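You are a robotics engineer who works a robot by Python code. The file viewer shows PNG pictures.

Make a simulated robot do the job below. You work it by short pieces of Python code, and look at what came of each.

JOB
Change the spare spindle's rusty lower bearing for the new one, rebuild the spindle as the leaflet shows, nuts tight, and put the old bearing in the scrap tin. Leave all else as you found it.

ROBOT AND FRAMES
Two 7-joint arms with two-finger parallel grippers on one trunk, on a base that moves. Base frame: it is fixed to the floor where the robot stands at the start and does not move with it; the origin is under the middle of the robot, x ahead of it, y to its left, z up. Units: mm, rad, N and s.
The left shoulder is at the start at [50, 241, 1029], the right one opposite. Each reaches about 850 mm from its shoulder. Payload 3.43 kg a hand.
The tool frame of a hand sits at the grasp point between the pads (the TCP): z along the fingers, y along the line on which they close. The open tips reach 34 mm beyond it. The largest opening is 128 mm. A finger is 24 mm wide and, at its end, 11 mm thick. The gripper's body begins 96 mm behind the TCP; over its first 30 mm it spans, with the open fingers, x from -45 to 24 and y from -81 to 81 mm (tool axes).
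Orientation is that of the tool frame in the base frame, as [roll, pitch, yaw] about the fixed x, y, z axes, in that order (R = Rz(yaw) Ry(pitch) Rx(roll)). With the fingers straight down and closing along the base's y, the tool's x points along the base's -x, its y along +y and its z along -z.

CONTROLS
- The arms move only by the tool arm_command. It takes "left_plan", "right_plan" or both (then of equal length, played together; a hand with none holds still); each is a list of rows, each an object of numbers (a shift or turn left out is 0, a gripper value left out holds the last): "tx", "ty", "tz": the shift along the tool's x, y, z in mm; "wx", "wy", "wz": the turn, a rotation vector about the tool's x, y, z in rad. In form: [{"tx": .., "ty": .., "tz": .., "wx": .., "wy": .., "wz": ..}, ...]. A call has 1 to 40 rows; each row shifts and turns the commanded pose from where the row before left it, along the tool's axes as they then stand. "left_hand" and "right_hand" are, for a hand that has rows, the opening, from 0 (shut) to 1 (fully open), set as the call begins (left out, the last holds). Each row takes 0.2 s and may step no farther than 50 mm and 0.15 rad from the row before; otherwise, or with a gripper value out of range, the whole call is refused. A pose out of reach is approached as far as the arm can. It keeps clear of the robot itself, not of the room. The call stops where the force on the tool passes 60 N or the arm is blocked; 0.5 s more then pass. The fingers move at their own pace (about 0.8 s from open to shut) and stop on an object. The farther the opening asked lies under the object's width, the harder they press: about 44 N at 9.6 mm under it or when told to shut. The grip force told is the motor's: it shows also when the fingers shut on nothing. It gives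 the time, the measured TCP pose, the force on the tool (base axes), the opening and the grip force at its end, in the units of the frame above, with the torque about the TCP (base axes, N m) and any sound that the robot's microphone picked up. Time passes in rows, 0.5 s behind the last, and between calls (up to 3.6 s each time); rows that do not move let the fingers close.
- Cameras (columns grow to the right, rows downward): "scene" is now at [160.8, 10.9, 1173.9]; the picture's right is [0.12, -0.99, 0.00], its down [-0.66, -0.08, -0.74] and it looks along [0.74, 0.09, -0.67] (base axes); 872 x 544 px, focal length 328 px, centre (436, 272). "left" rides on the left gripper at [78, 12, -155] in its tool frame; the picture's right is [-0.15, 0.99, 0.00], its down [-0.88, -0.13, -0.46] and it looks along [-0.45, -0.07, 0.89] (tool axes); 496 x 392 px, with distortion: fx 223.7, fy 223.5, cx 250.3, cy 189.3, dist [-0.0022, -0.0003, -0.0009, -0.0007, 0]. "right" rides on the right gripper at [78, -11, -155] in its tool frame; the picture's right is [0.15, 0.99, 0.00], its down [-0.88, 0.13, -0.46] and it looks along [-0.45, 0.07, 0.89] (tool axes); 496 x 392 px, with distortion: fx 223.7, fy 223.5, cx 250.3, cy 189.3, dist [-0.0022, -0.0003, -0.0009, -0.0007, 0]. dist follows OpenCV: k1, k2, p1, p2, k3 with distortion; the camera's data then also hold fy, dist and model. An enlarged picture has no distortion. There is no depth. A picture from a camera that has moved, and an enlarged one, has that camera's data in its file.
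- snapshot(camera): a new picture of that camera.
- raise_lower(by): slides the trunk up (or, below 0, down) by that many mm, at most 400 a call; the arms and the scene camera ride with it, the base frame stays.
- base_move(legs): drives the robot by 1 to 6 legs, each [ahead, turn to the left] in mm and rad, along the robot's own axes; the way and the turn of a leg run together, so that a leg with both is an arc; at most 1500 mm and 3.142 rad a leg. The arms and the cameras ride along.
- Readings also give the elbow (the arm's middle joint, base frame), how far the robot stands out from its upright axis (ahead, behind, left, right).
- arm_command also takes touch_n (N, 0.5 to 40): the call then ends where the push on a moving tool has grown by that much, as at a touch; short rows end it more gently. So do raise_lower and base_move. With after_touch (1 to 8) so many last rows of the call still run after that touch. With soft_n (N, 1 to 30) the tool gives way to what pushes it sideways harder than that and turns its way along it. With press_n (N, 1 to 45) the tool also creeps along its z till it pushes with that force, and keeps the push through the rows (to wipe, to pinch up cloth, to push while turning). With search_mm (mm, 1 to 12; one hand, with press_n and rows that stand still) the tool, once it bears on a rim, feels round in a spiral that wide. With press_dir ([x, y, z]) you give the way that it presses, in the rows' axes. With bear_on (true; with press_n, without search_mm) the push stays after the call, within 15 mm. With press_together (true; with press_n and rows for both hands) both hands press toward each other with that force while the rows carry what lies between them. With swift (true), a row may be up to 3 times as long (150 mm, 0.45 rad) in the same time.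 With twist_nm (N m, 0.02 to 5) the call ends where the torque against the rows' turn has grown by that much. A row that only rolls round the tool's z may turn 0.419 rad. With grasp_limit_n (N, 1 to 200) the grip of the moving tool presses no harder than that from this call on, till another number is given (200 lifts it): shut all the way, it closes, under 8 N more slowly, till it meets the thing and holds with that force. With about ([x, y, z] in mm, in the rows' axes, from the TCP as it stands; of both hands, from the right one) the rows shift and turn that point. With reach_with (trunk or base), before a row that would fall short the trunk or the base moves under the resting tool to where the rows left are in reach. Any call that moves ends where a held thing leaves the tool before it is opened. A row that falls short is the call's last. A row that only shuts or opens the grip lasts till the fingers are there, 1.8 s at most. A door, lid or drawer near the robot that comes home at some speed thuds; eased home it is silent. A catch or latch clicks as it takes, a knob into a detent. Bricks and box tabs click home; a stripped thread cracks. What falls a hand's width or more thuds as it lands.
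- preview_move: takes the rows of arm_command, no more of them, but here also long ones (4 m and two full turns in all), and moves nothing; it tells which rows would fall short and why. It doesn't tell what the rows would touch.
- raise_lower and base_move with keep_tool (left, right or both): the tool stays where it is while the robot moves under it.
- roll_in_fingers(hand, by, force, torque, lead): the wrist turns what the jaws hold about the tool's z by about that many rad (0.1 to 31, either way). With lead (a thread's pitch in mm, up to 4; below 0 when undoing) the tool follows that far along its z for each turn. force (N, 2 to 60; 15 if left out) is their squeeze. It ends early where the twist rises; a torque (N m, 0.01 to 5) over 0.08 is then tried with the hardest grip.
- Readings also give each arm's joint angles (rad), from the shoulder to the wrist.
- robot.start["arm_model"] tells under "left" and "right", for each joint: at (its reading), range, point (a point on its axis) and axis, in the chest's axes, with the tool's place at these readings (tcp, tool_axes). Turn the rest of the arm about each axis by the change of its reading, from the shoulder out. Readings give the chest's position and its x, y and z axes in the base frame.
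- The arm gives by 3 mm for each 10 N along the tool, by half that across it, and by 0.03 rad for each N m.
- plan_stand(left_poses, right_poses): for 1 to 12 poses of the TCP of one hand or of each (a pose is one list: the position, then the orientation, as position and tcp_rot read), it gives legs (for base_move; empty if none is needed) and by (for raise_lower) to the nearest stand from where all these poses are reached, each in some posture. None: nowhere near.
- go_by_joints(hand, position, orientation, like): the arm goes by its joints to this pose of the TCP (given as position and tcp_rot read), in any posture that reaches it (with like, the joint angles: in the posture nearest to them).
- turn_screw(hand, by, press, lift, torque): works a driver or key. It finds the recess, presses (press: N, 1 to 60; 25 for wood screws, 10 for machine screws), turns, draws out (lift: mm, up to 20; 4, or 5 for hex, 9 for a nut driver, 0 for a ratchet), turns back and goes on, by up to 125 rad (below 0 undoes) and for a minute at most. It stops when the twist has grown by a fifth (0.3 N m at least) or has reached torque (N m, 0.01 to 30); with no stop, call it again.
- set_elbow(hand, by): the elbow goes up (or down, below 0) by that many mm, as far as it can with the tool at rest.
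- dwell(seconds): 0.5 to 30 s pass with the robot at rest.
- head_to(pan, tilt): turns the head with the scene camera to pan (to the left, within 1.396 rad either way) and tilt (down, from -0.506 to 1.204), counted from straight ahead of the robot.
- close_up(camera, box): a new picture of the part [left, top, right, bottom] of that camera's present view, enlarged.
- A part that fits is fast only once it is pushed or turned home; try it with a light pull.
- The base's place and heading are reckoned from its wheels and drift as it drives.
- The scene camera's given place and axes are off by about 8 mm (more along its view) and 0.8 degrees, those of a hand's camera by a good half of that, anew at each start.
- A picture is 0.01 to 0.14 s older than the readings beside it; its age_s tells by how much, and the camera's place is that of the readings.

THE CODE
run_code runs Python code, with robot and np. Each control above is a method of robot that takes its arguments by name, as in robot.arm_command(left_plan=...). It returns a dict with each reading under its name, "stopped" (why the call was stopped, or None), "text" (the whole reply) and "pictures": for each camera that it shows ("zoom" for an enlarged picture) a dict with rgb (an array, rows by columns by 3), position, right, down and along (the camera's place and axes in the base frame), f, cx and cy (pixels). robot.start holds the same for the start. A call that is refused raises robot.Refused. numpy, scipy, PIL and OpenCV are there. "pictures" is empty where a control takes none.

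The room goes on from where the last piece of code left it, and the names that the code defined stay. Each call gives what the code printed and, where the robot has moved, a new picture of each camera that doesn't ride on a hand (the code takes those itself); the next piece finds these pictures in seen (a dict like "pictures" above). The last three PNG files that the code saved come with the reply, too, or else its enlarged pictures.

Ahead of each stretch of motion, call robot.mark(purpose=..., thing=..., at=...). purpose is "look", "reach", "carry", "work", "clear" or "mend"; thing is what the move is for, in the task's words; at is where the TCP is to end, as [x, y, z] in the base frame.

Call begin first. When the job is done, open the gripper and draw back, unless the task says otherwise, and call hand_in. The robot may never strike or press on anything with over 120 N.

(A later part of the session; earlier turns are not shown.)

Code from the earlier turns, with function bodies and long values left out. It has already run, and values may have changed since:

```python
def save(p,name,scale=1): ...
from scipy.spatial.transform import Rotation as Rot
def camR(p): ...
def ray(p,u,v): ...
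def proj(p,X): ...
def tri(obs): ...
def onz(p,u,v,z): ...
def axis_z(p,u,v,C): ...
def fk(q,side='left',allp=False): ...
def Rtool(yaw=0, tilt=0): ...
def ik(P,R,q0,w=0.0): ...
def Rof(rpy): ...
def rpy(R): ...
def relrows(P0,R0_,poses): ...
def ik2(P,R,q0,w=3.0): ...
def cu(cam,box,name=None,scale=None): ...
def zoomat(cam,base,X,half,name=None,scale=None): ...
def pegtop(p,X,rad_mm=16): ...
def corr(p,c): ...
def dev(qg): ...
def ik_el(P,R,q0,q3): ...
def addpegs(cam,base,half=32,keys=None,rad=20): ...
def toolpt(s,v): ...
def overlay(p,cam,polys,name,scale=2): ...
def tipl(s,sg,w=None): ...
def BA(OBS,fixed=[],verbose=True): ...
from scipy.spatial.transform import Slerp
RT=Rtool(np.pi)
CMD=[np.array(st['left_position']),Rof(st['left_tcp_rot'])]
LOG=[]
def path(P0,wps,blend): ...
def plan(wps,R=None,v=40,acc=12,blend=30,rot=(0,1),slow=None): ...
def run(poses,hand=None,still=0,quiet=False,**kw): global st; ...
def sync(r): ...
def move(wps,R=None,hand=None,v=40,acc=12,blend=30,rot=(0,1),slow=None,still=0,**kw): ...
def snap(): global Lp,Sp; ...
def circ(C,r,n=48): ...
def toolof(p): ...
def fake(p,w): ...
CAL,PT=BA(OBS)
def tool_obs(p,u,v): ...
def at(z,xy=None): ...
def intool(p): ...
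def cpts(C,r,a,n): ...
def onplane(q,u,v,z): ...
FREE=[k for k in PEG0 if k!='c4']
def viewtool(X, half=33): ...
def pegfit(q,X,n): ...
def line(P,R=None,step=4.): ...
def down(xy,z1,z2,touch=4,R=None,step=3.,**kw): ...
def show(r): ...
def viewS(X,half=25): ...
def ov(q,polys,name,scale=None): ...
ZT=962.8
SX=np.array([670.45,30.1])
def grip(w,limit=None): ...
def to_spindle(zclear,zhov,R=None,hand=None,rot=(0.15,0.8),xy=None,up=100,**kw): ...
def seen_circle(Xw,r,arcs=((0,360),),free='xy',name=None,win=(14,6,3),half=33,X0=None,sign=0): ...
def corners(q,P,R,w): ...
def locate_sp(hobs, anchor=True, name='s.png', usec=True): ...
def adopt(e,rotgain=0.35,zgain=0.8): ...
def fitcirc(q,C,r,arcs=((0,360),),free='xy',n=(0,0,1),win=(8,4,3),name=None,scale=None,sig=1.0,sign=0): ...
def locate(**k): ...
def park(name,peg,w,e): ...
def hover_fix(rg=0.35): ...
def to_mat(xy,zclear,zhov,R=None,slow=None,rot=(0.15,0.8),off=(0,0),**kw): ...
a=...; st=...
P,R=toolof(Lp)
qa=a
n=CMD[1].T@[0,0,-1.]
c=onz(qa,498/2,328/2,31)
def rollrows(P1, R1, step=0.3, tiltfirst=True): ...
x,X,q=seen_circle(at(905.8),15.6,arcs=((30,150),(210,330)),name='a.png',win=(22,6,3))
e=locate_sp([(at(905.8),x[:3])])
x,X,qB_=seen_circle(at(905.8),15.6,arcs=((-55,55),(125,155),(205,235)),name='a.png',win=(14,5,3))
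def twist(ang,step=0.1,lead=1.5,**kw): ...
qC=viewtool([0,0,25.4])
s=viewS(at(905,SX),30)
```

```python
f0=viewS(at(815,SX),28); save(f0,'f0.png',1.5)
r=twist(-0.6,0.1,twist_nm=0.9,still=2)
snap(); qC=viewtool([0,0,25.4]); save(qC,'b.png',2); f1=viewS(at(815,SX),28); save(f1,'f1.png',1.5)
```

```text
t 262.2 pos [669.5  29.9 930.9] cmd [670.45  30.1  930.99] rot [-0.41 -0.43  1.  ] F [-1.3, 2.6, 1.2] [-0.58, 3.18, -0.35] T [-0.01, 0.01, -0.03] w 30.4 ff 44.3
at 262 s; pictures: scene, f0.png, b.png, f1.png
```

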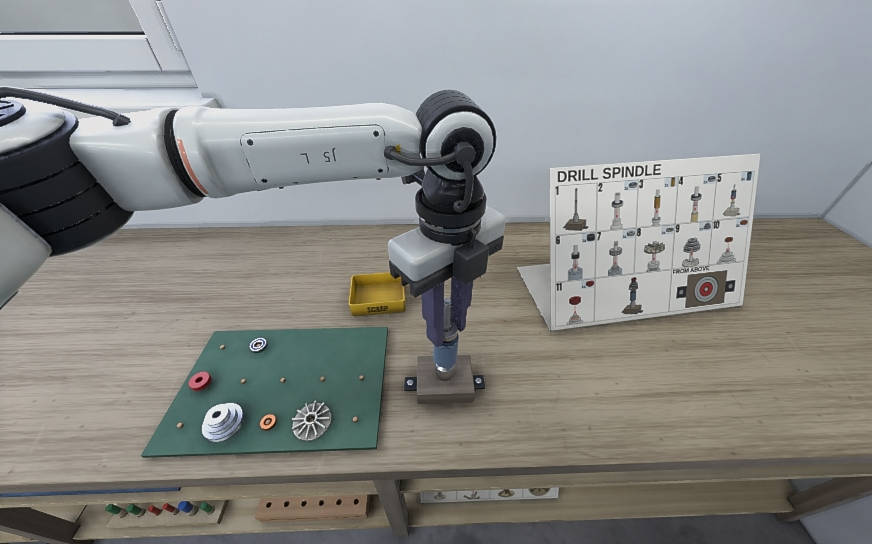

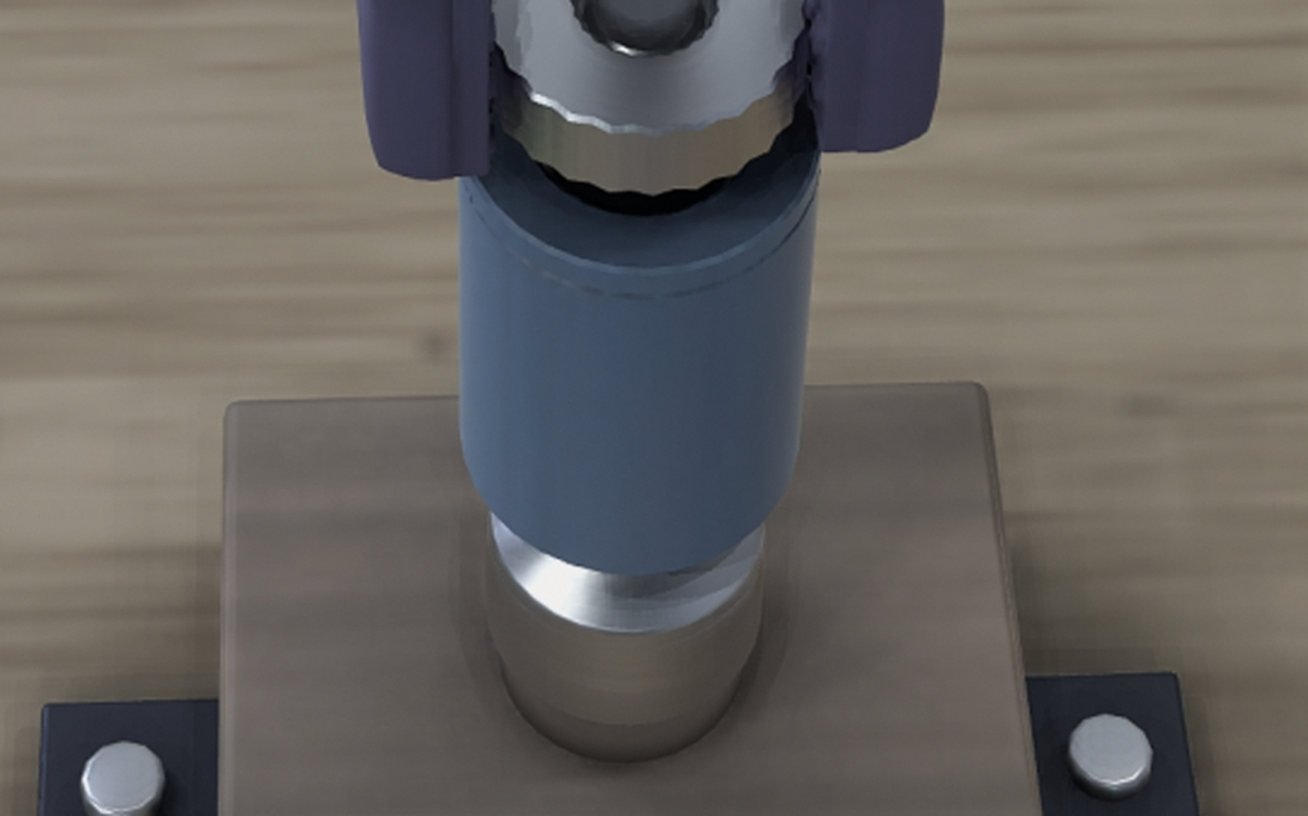

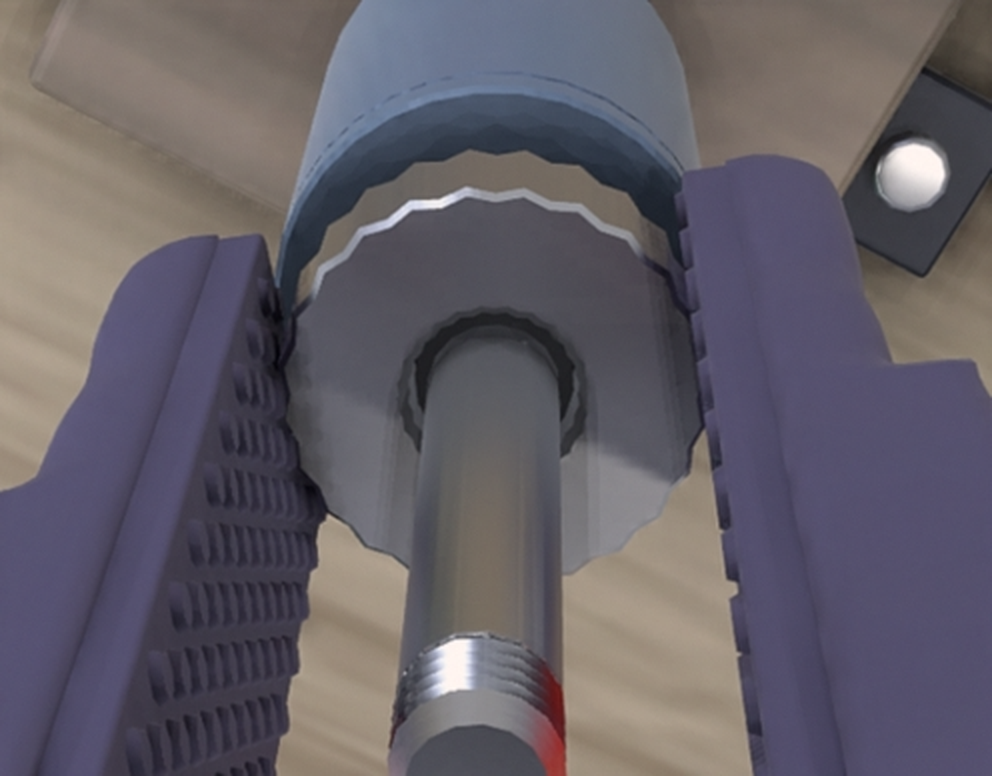

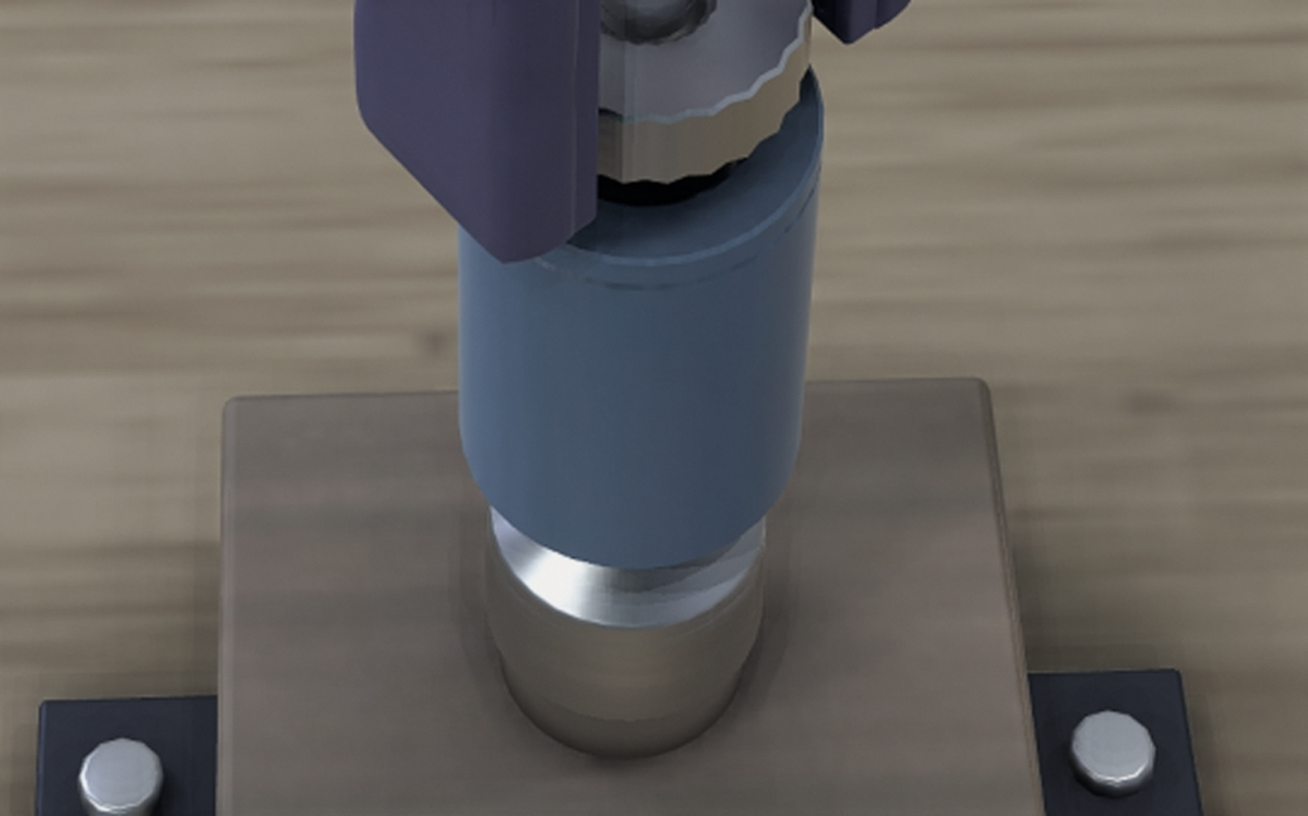

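```python
def stroke(ang,lead=0,step=0.38,**kw):
    # eased roll about the tool's z, following the thread
    n=int(np.ceil(abs(ang)/step))+1; w=np.ones(n); w[0]=w[-1]=0.5; c=np.cumsum(w)/w.sum()*ang
    P0=CMD[0].copy(); R0=CMD[1].copy()
    ps=[(P0+R0[:,2]*lead*a_/6.2832,R0@Rot.from_euler('z',a_).as_matrix()) for a_ in c]
    rows=[dict(tz=float(lead*d/6.2832),wz=float(d)) if lead else dict(wz=float(d)) for d in np.diff(np.r_[0,c])]
    global st
    r=robot.arm_command(left_plan=rows,**kw); st=r; CMD[0],CMD[1]=ps[-1][0].copy(),ps[-1][1].copy()
    if r['stopped']:
        import re; k=int(re.search(r'row (\d+)',r['stopped']).group(1)); g=c[min(k,n)-1]
        Rg=R0@Rot.from_euler('z',g).as_matrix(); g+=Rot.from_matrix(Rg.T@Rof(r['left_tcp_rot'])).as_rotvec()[2]
        CMD[1]=R0@Rot.from_euler('z',g).as_matrix(); CMD[0]=P0+R0[:,2]*lead*g/6.2832; print('turned',g)
    LOG.append({k:v for k,v in r.items() if k!='pictures'}); show(r); return r
TURN=0.8
stroke(-0.5,1.6); TURN+=0.5
grip(41); stroke(4.7); print(st['left_joint angles'])
snap(); x,X,q=seen_circle(at(905.8+TURN*1.6/6.283),15.6,arcs=((30,150),(210,330)),name='a.png',win=(22,6,3))
s=viewS(at(905,SX),30); ov(s,[circ(at(906.2),16)],'b.png')
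```

```text
t 263.2 pos [669.5  29.9 931.1] cmd [670.45  30.1  931.12] rot [ 0.27 -2.77  1.  ] F [-0.4, 0.0, 0.1]  T [-0.01, 0.0, -0.05] w 30.4 ff 44.1
t 264.2 pos [669.5  30.  931.1] cmd [670.45  30.1  931.12] rot [-0.26 -4.69  1.  ] F [0.1, 0.2, 0.2] [0.02, 0.12, 0.04] T [0.04, 0.01, 0.0] w 41.2 ff 0.1
t 267.4 pos [670.4  30.1 932.2] cmd [670.45  30.1  931.12] rot [-5.41  1.43  0.81] F [0.1, -0.1, 1.1]  T [0.02, 0.02, 0.02] w 41.2 ff 0.1
[1.607, 0.286, -1.506, 1.541, -1.534, 1.641, -2.142]
circle tool [ 0.69 -0.18 24.99 15.6 ] pred [ 0.   -0.   24.99] res 0.81 67
at 267 s; pictures: scene, a.png, b.png
```

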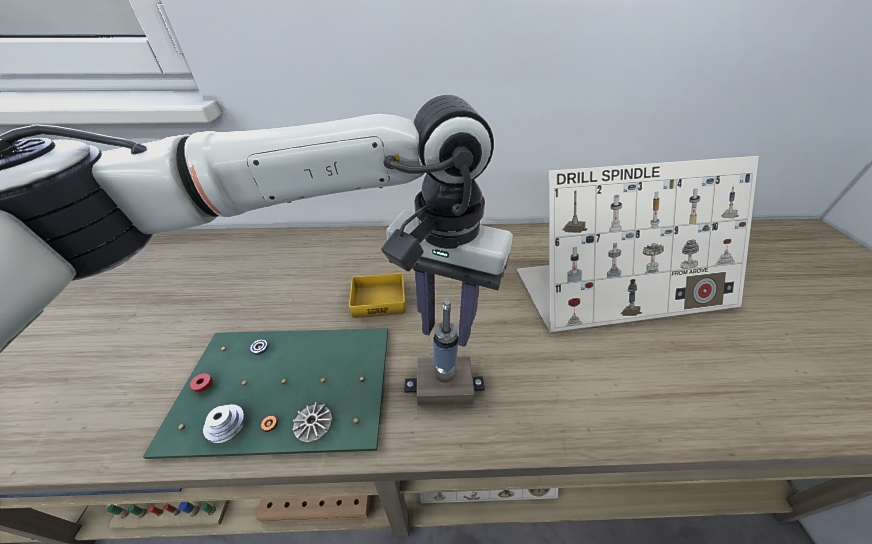

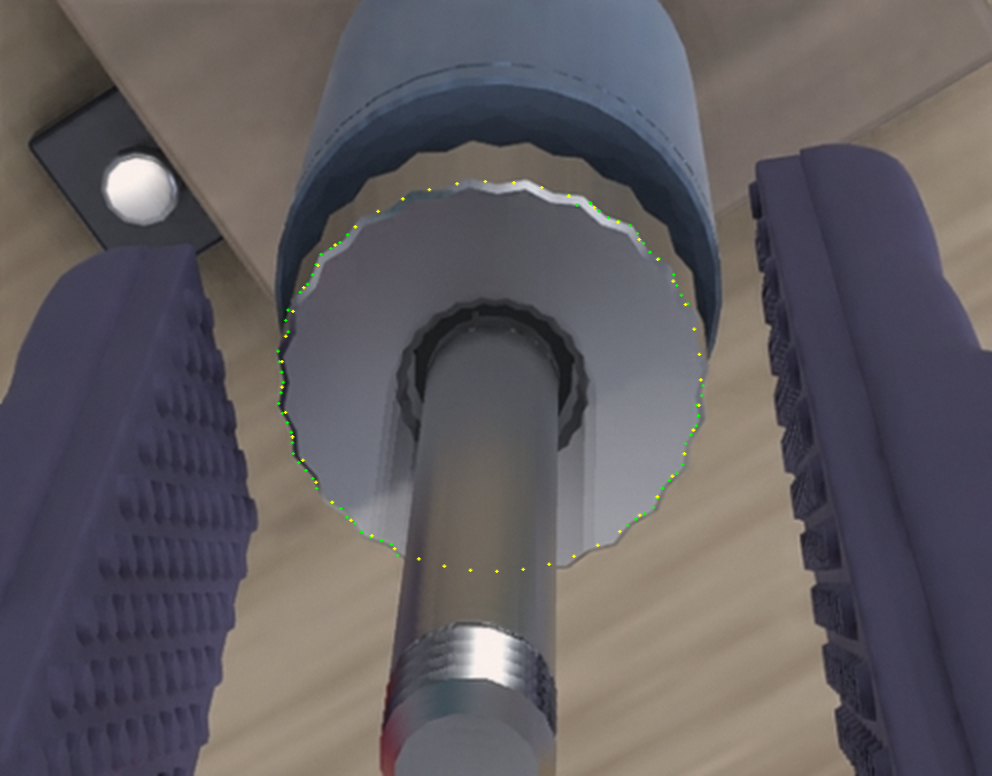

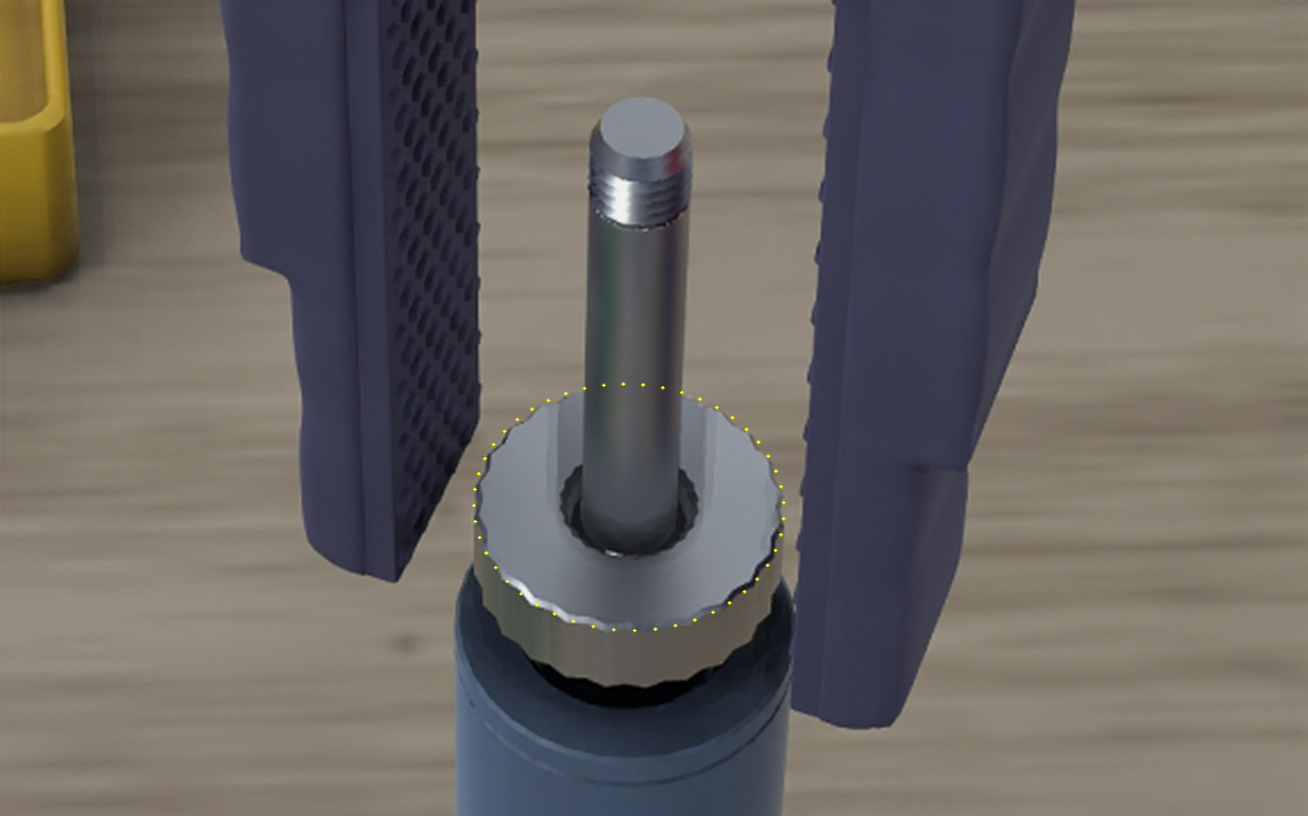

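```python
def nutz(guess,name=None):
    s=viewS(at(guess,SX),30); t,res,c=fitcirc(s,PT['tip'],4,free='yz',win=(7,3,2))
    x,res2,c2=fitcirc(s,at(guess-10),15.7,free='z',arcs=((135,225),),win=(7,3,2),name=name); z=x[2]-(t[2]-ZT)
    print('nut bottom z %.2f'%z,'tip',t[:3],res,res2); return z
z0=nutz(906.5)
CMD[0][0]+=0.5; CMD[0][1]+=0.0
run([(at(CMD[0][2]),CMD[1])],hand=0,still=1,grasp_limit_n=22)
for i in range(2):
    if i: grip(0)
    stroke(-4.7,1.6); TURN+=4.7
    grip(41); stroke(4.7)
    snap(); z=nutz(906.2+TURN*1.6/6.283,'s.png')
print('pitch',(z-z0)/9.4*6.283)
x,X,q=seen_circle(at(z+9.6),15.6,arcs=((30,150),(210,330)),name='a.png',win=(22,6,3))
```

```text
nut bottom z 896.67 tip [670.45  30.1  962.71] 0.24335048994162511 0.9363105057664206
t 268.5 pos [670.1  30.2 932.1] cmd [670.45  30.1  931.12] rot [-2.25  1.63  0.82] F [0.3, 3.3, 0.7]  T [-0.03, 0.01, -0.02] w 30.5 ff 18.9
t 271.8 pos [668.9  30.3 932.1] cmd [670.45  30.1  932.32] rot [-2.61 -1.97  9.  ] F [0.3, -0.1, 3.6]  T [-0.01, -0.02, 0.0] w 30.5 ff 18.8
t 272.5 pos [669.6  31.2 931.3] cmd [670.45  30.1  932.32] rot [ 1.24 -3.03  5.  ] F [0.1, -1.1, 0.0] [0.09, -0.06, 1.53] T [-0.01, 0.0, -0.01] w 40.9 ff 0.0
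t 275.7 pos [669.6  30.4 932.7] cmd [670.45  30.1  932.32] rot [-5.15  2.39  2.82] F [-0.2, -0.6, 0.3]  T [-0.02, -0.01, 0.02] w 40.9 ff 0.0
nut bottom z 897.97 tip [670.45  30.12 962.74] 0.2434830403940001 0.7970514486848606
t 276.6 pos [669.6  30.3 932.7] cmd [670.45  30.1  932.32] rot [-5.15  2.39  2.82] F [0.1, -0.8, -0.1] [-0.01, -0.2, 0.16] T [-0.01, 0.02, -0.04] w 30.7 ff 20.2
t 279.8 pos [669.3  29.9 934.6] cmd [670.45  30.1  933.51] rot [ 3.44 -2.59  7.  ] F [-1.1, 2.3, 0.0]  T [-0.03, 0.02, -0.02] w 30.7 ff 20.4
t 280.6 pos [669.6  30.3 932.3] cmd [670.45  30.1  933.51] rot [ 0.98 -3.99  6.  ] F [0.1, 0.1, -0.1] [-0.14, 1.17, 0.65] T [-0.02, 0.01, 0.0] w 40.6 ff 0.2
t 283.8 pos [670.   30.5 934.4] cmd [670.45  30.1  933.51] rot [-4.65  4.32  2.82] F [0.0, -0.1, 0.1]  T [-0.01, 0.03, -0.03] w 40.6 ff 0.1
nut bottom z 899.34 tip [670.45  30.1  962.79] 0.23216948200276274 0.7040846573598116
pitch 1.7820089450565102
circle tool [-0.24 -0.51 24.58 15.6 ] pred [ 0.   -0.   24.58] res 0.80 65
at 284 s; pictures: scene, s.png, a.png
```

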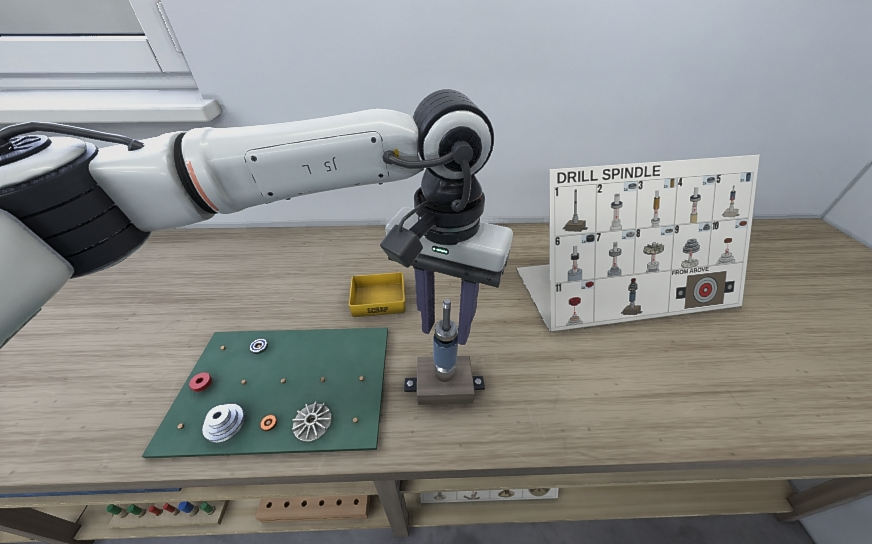

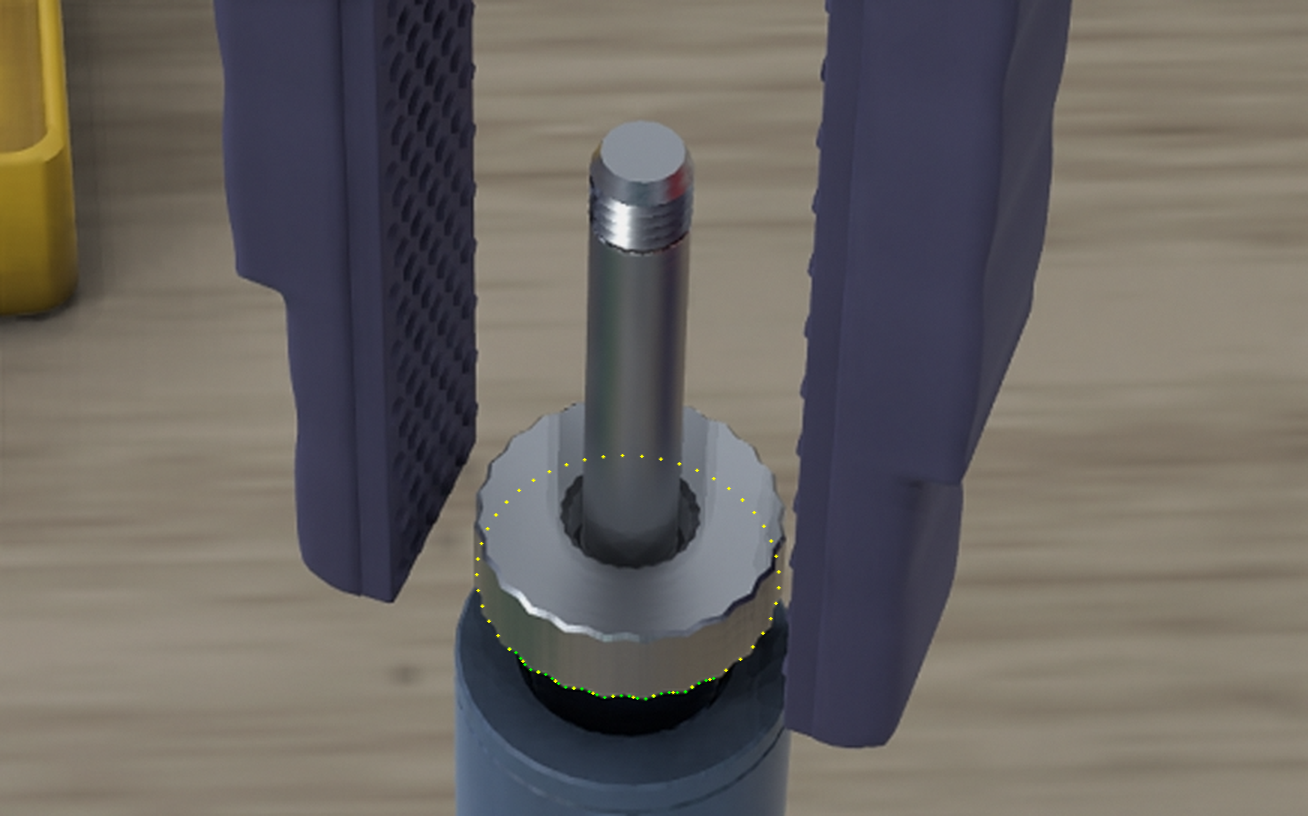

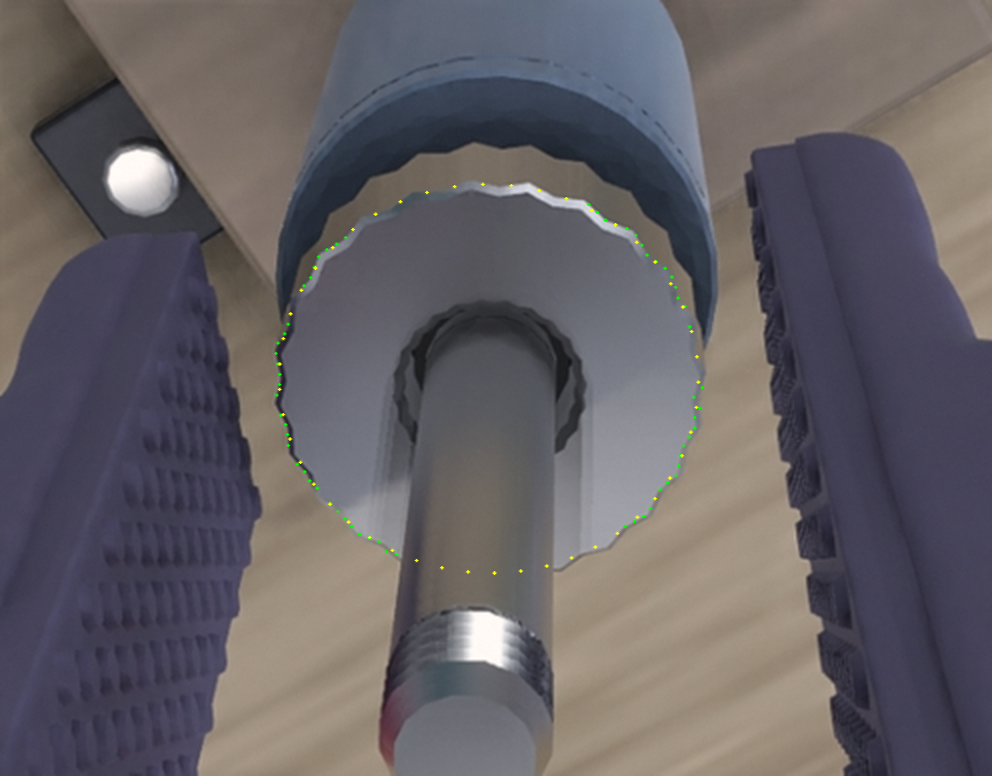

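```python
CMD[0][2]-=0.2
def pulltest(d=4.,f=4):
    P0=CMD[0].copy(); R0=CMD[1].copy()
    r=run([(P0+[0,0,d*(i+1)/4],R0) for i in range(4)],touch_n=f,quiet=True)
    if r['stopped']: CMD[0][:2]=P0[:2]; CMD[1]=R0
    show(r); return r['stopped'] is None,P0
run([(at(CMD[0][2]+0.2),CMD[1])],hand=0,still=1)
stroke(-4.7,1.75); TURN+=4.7
grip(41); stroke(4.7); snap(); z=nutz(906.2+TURN*1.75/6.283,'s.png')
grip(0); stroke(-4.7,1.75); TURN+=4.7
free,P0=pulltest(); print(free,TURN)
snap(); s=viewS(at(905,SX),30); save(s,'b.png',1.5); q=viewtool([0,0,25]); save(q,'a.png',2)
```

```text
t 285.1 pos [669.8  30.1 934.4] cmd [670.45  30.1  933.51] rot [-1.08 -1.78  1.81] F [-0.9, 0.1, 0.2]  T [-0.03, 0.01, 0.0] w 30.7 ff 20.1
t 288.3 pos [669.8  30.3 935.3] cmd [670.45  30.1  934.82] rot [ 4.93 -0.93  6.  ] F [-1.4, 2.9, 0.5]  T [-0.03, -0.02, -0.03] w 30.7 ff 19.4
t 289.0 pos [670.6  29.  935.2] cmd [670.45  30.1  934.82] rot [-4.81 -2.4   4.01] F [0.0, -0.6, -0.1] [-0.35, 1.03, 0.07] T [-0.03, -0.01, -0.02] w 40.7 ff 0.1
t 292.2 pos [670.1  29.  935.4] cmd [670.45  30.1  934.82] rot [-2.    2.59  2.82] F [0.4, 0.1, -0.5]  T [-0.01, 0.01, -0.01] w 40.7 ff 0.1
nut bottom z 900.69 tip [670.45  30.05 962.71] 0.24753236341929408 0.6514957901501044
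t 293.1 pos [670.1  29.1 935.3] cmd [670.45  30.1  934.82] rot [-1.54  0.41 -0.19] F [-1.0, 0.3, -0.8] [0.19, 0.22, 0.06] T [0.06, -0.03, 0.03] w 31.1 ff 16.0
t 296.4 pos [670.3  29.5 938. ] cmd [670.45  30.1  936.13] rot [-2.99 -7.05  2.  ] F [-0.2, -0.2, -0.9]  T [0.07, -0.02, 0.0] w 30.7 ff 21.5
t 297.4 pos [669.5  30.8 940.8] cmd [670.45  30.1  940.13] rot [-2.46 -5.12 -2.  ] F [-0.1, 1.0, -0.7]  T [0.0, 0.0, 0.01] w 30.7 ff 21.5
True 20.099999999999998
at 297 s; pictures: scene, s.png, b.png, a.png
```

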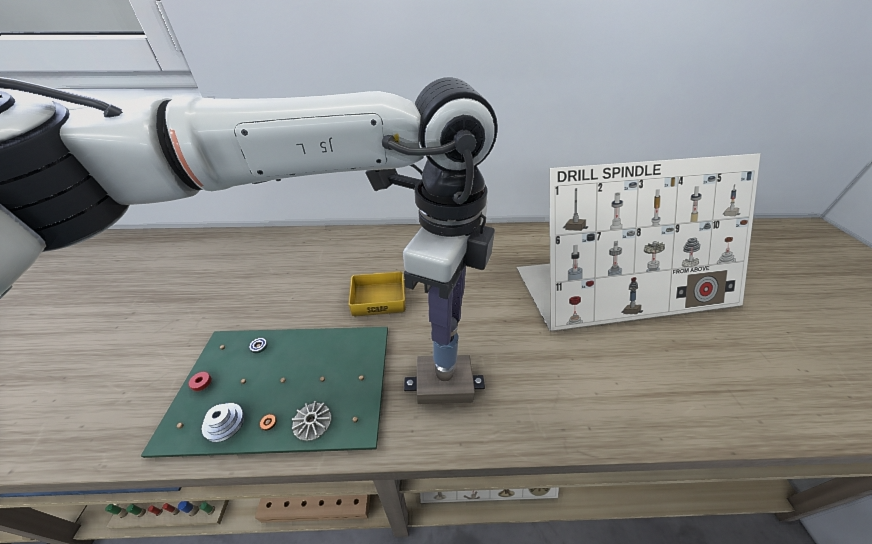

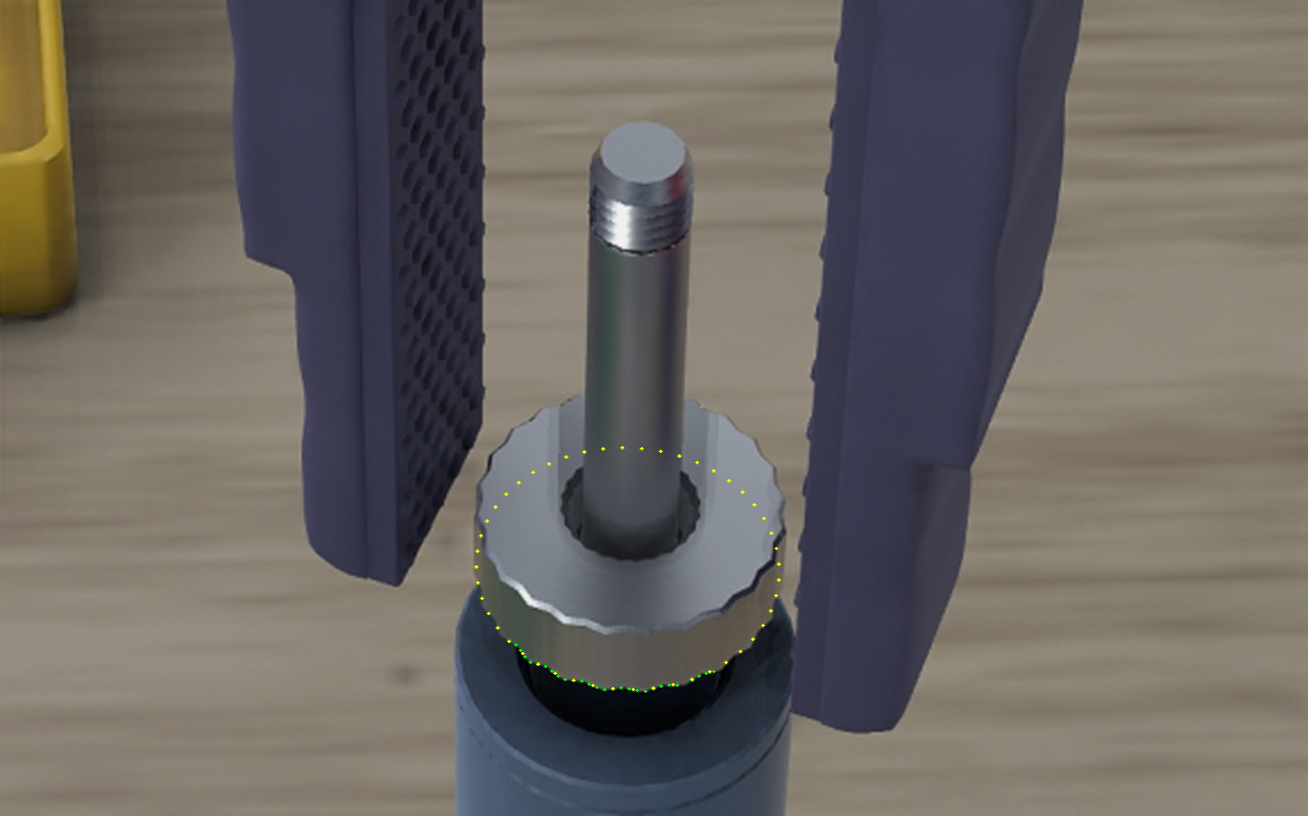

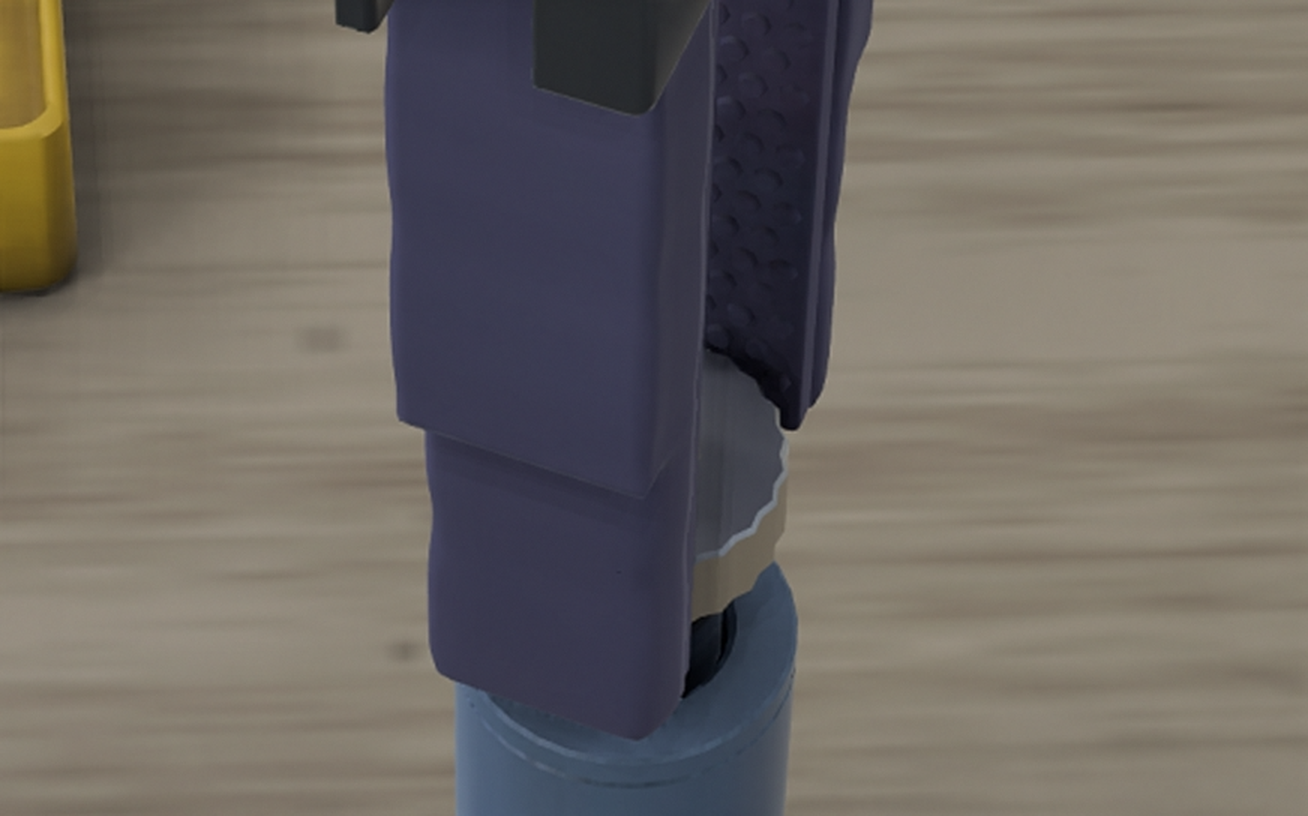

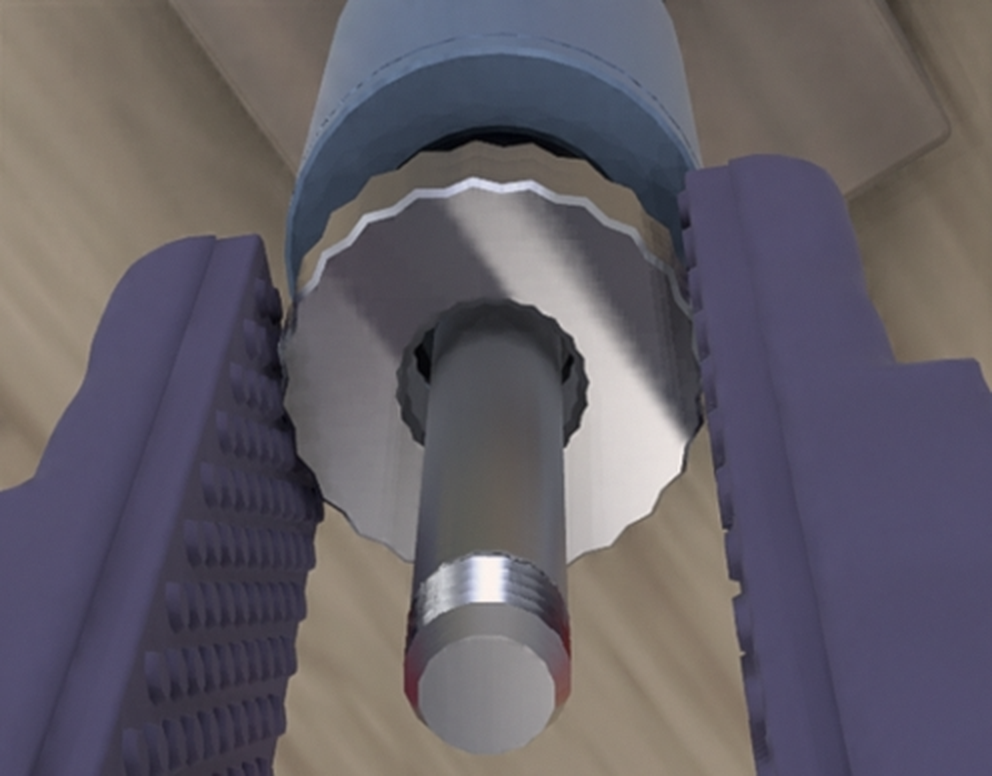

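```python
robot.mark(purpose='carry',thing='knurled steel nut',at=at(802,PT['b4'][:2]).tolist())
FREE.remove('b4')
r=to_mat(PT['b4'],1004,818,slow=[(0,60,14)],rot=(0.18,0.85))
snap(); e=locate(); x,X,q=seen_circle(at(0),15.6,X0=[0,0,24.6],arcs=((-55,55),(125,235)),name='a.png',win=(10,5,3))
s=viewS(at(890,SX),30); ov(s,[circ(at(896.2),10),circ(at(886.3),18),circ(at(902),6)],'s.png')
```

```text
t 302.9 pos [627.5 363.2 818.3] cmd [628.18 363.68 818.  ] rot [ 2.6  -0.99  5.  ] F [1.1, 0.1, -0.7]  T [0.01, 0.03, -0.04] w 30.7 ff 21.5
locate ['b2', 'b3', 'c5'] tip err [-1.7   2.02 -1.84] rot mrad [0.02 0.44 1.21] maxres 1.0
circle tool [ 0.77 -0.13 24.6  15.6 ] pred [ 0.   0.  24.6] res 0.81 74
at 303 s; pictures: scene, t.png, a.png, s.png
```

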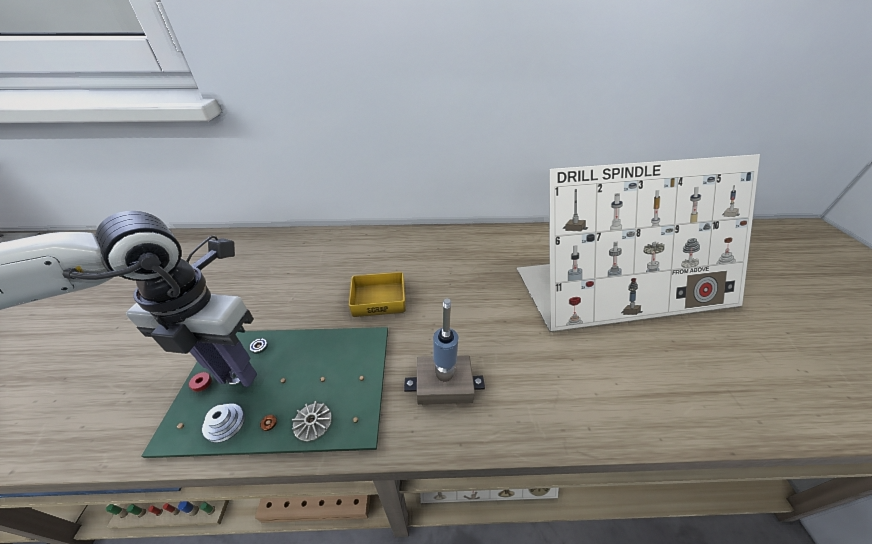

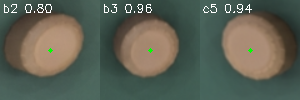

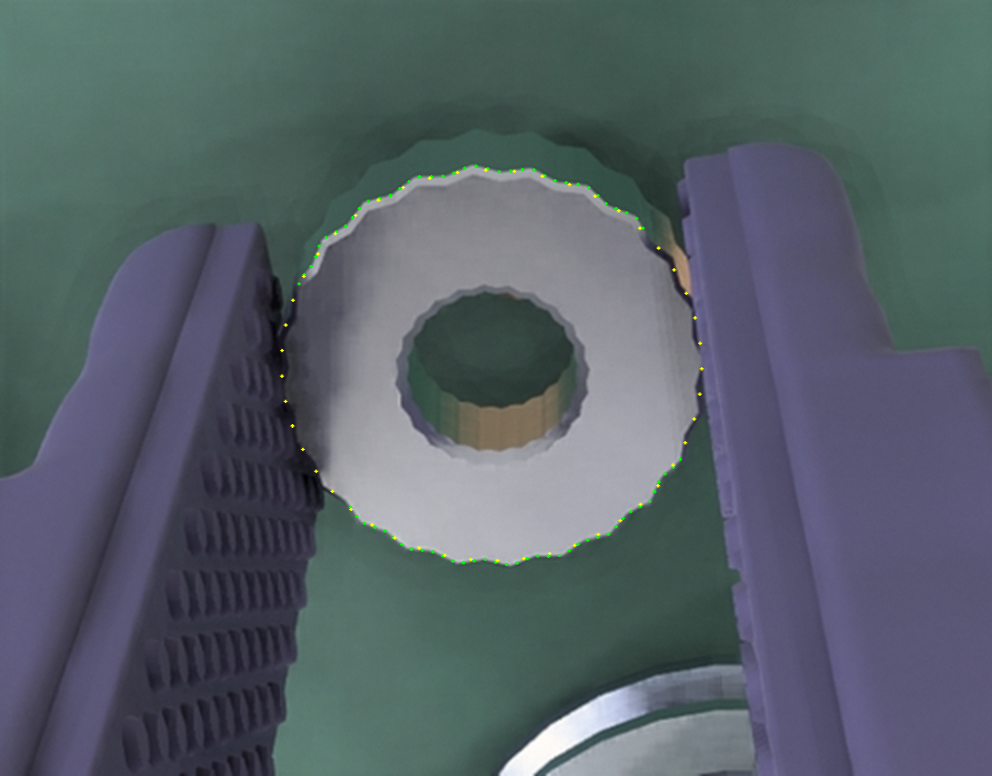

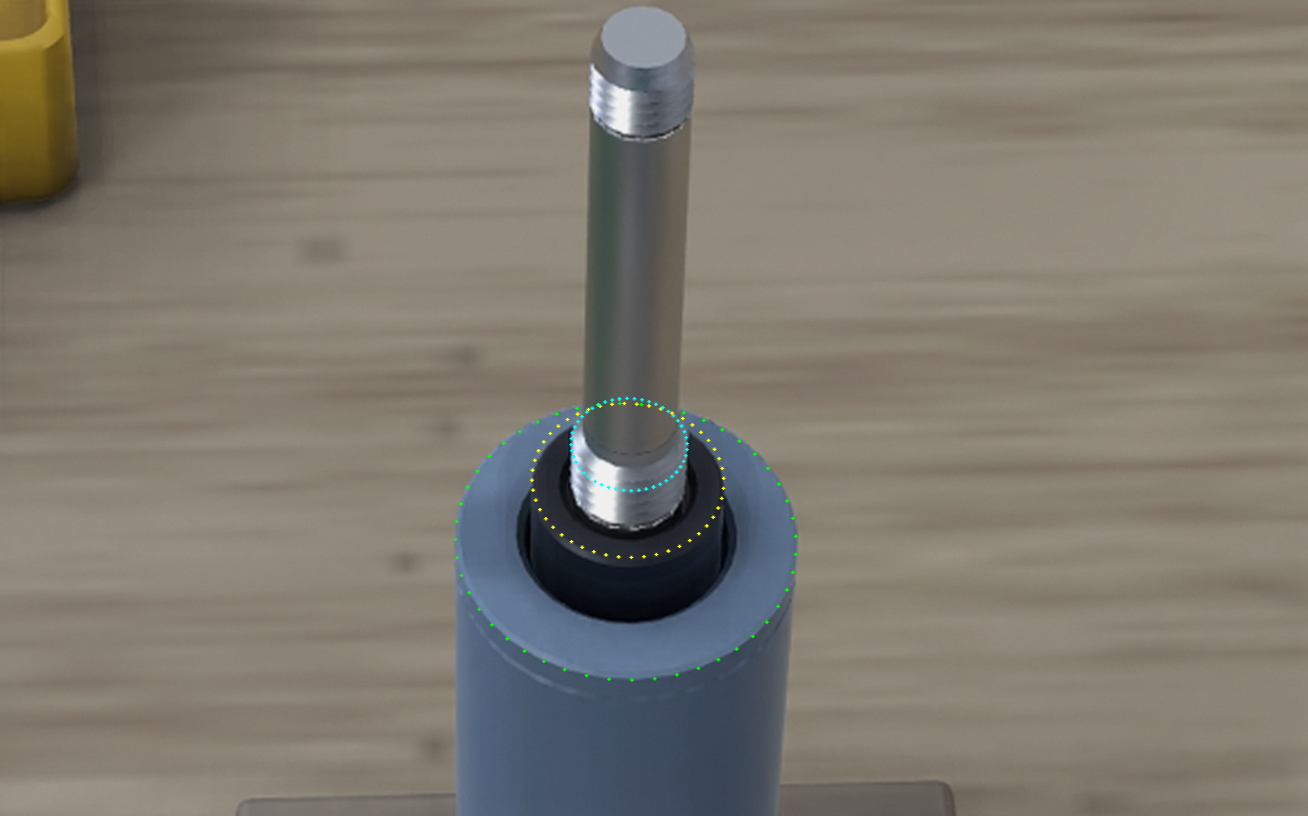

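```python
print(fitcirc(s,at(895.6),10,free='yzr',arcs=((40,100),(260,320)),win=(4,3,2)))
adopt(e*0.7,0.3,0.7)
r=down(PT['b4'][:2]-[0.5,0],810,799,touch=3,step=2.5)
snap(); e=locate(); x,X,q=seen_circle(at(0),15.6,X0=[0.7,0,24.6],arcs=((-55,55),(125,235)),name='a.png',win=(10,5,3))
```

```text
(array([670.45,  30.04, 894.56,  10.06]), 0.07144276159292164, 37)
t 305.0 pos [628.8 361.7 802.2] cmd [627.68 363.68 802.2 ] rot [ 0.6 -1.   5. ] F [-0.5, 0.2, 0.8]  T [-0.02, -0.01, 0.02] w 30.7 ff 20.8
    ["stopped in row 7 (left hand): the force on the tool changed by as much as was asked; the commanded pose now lies on the row's line, as far along as the tool got"]
locate ['b2', 'b3', 'c5'] tip err [-0.43  0.66 -1.47] rot mrad [-0.5   0.35  0.35] maxres 0.6
circle tool [ 0.76 -0.13 24.6  15.6 ] pred [ 0.7  0.  24.6] res 0.68 72
at 305 s; pictures: scene, t.png, a.png
```

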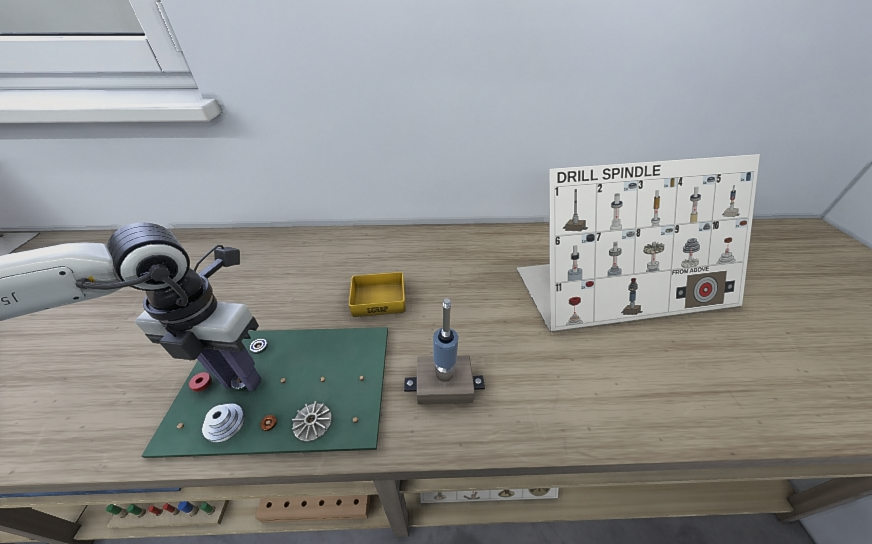

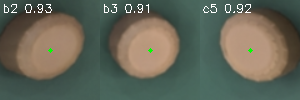

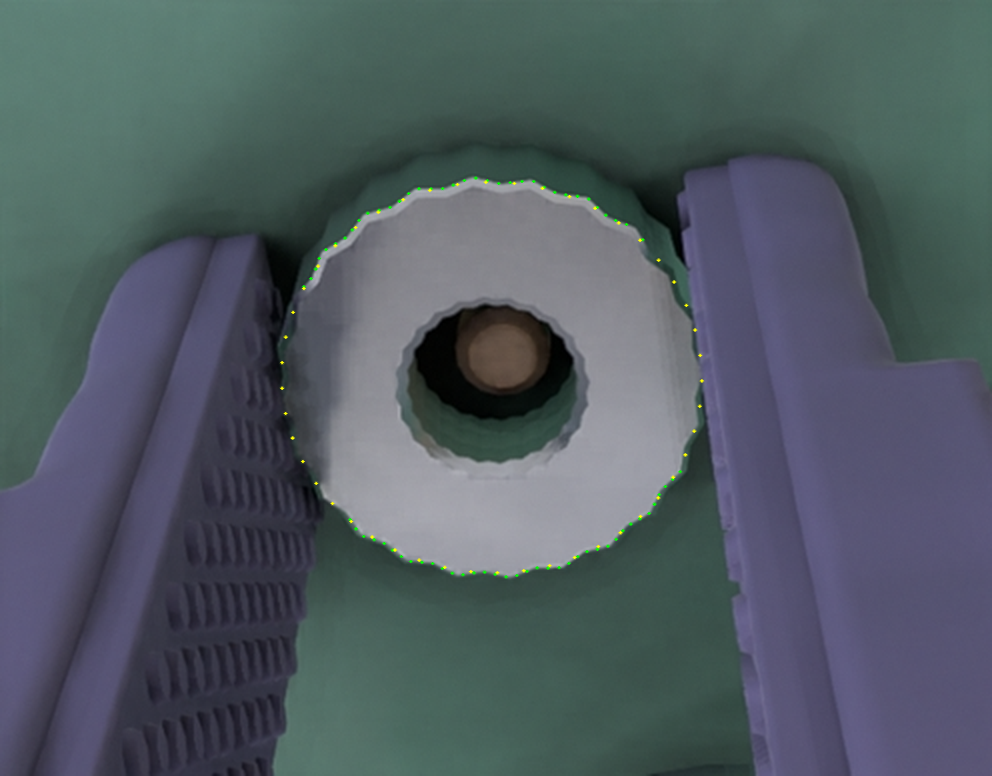

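```python
CMD[0][2]=801.8
park('knurled steel nut','b4',42,e)
robot.mark(purpose='reach',thing='black spacer',at=at(921.4).tolist())
to_spindle(1005,948,R=RT)
e=hover_fix()
```

```text
t 305.8 pos [628.8 361.7 802.2] cmd [627.38 364.14 801.8 ] rot [ 0.6 -1.   5. ] F [-1.0, -0.1, -0.5] [-0.45, 0.26, 0.04] T [0.03, -0.01, -0.03] w 41.6 ff 0.1
t 309.2 pos [670.5  28.2 947.5] cmd [670.45  30.1  948.  ] rot [ 0.6 -1.   5. ] F [0.3, 0.1, -0.1]  T [0.01, 0.01, -0.01] w 41.6 ff 0.0
circle tool [  0.74  -1.45 -14.8    4.  ] pred [  0.    0.  -14.8] res 0.96 58
anchor [ 0.    0.01 -0.08] 0.01 120
tip err [-0.68 -1.75  0.04] res [-1.51  0.23 -2.23 -0.06 -2.1  -0.47]
at 309 s; pictures: scene, a.png, s.png
```

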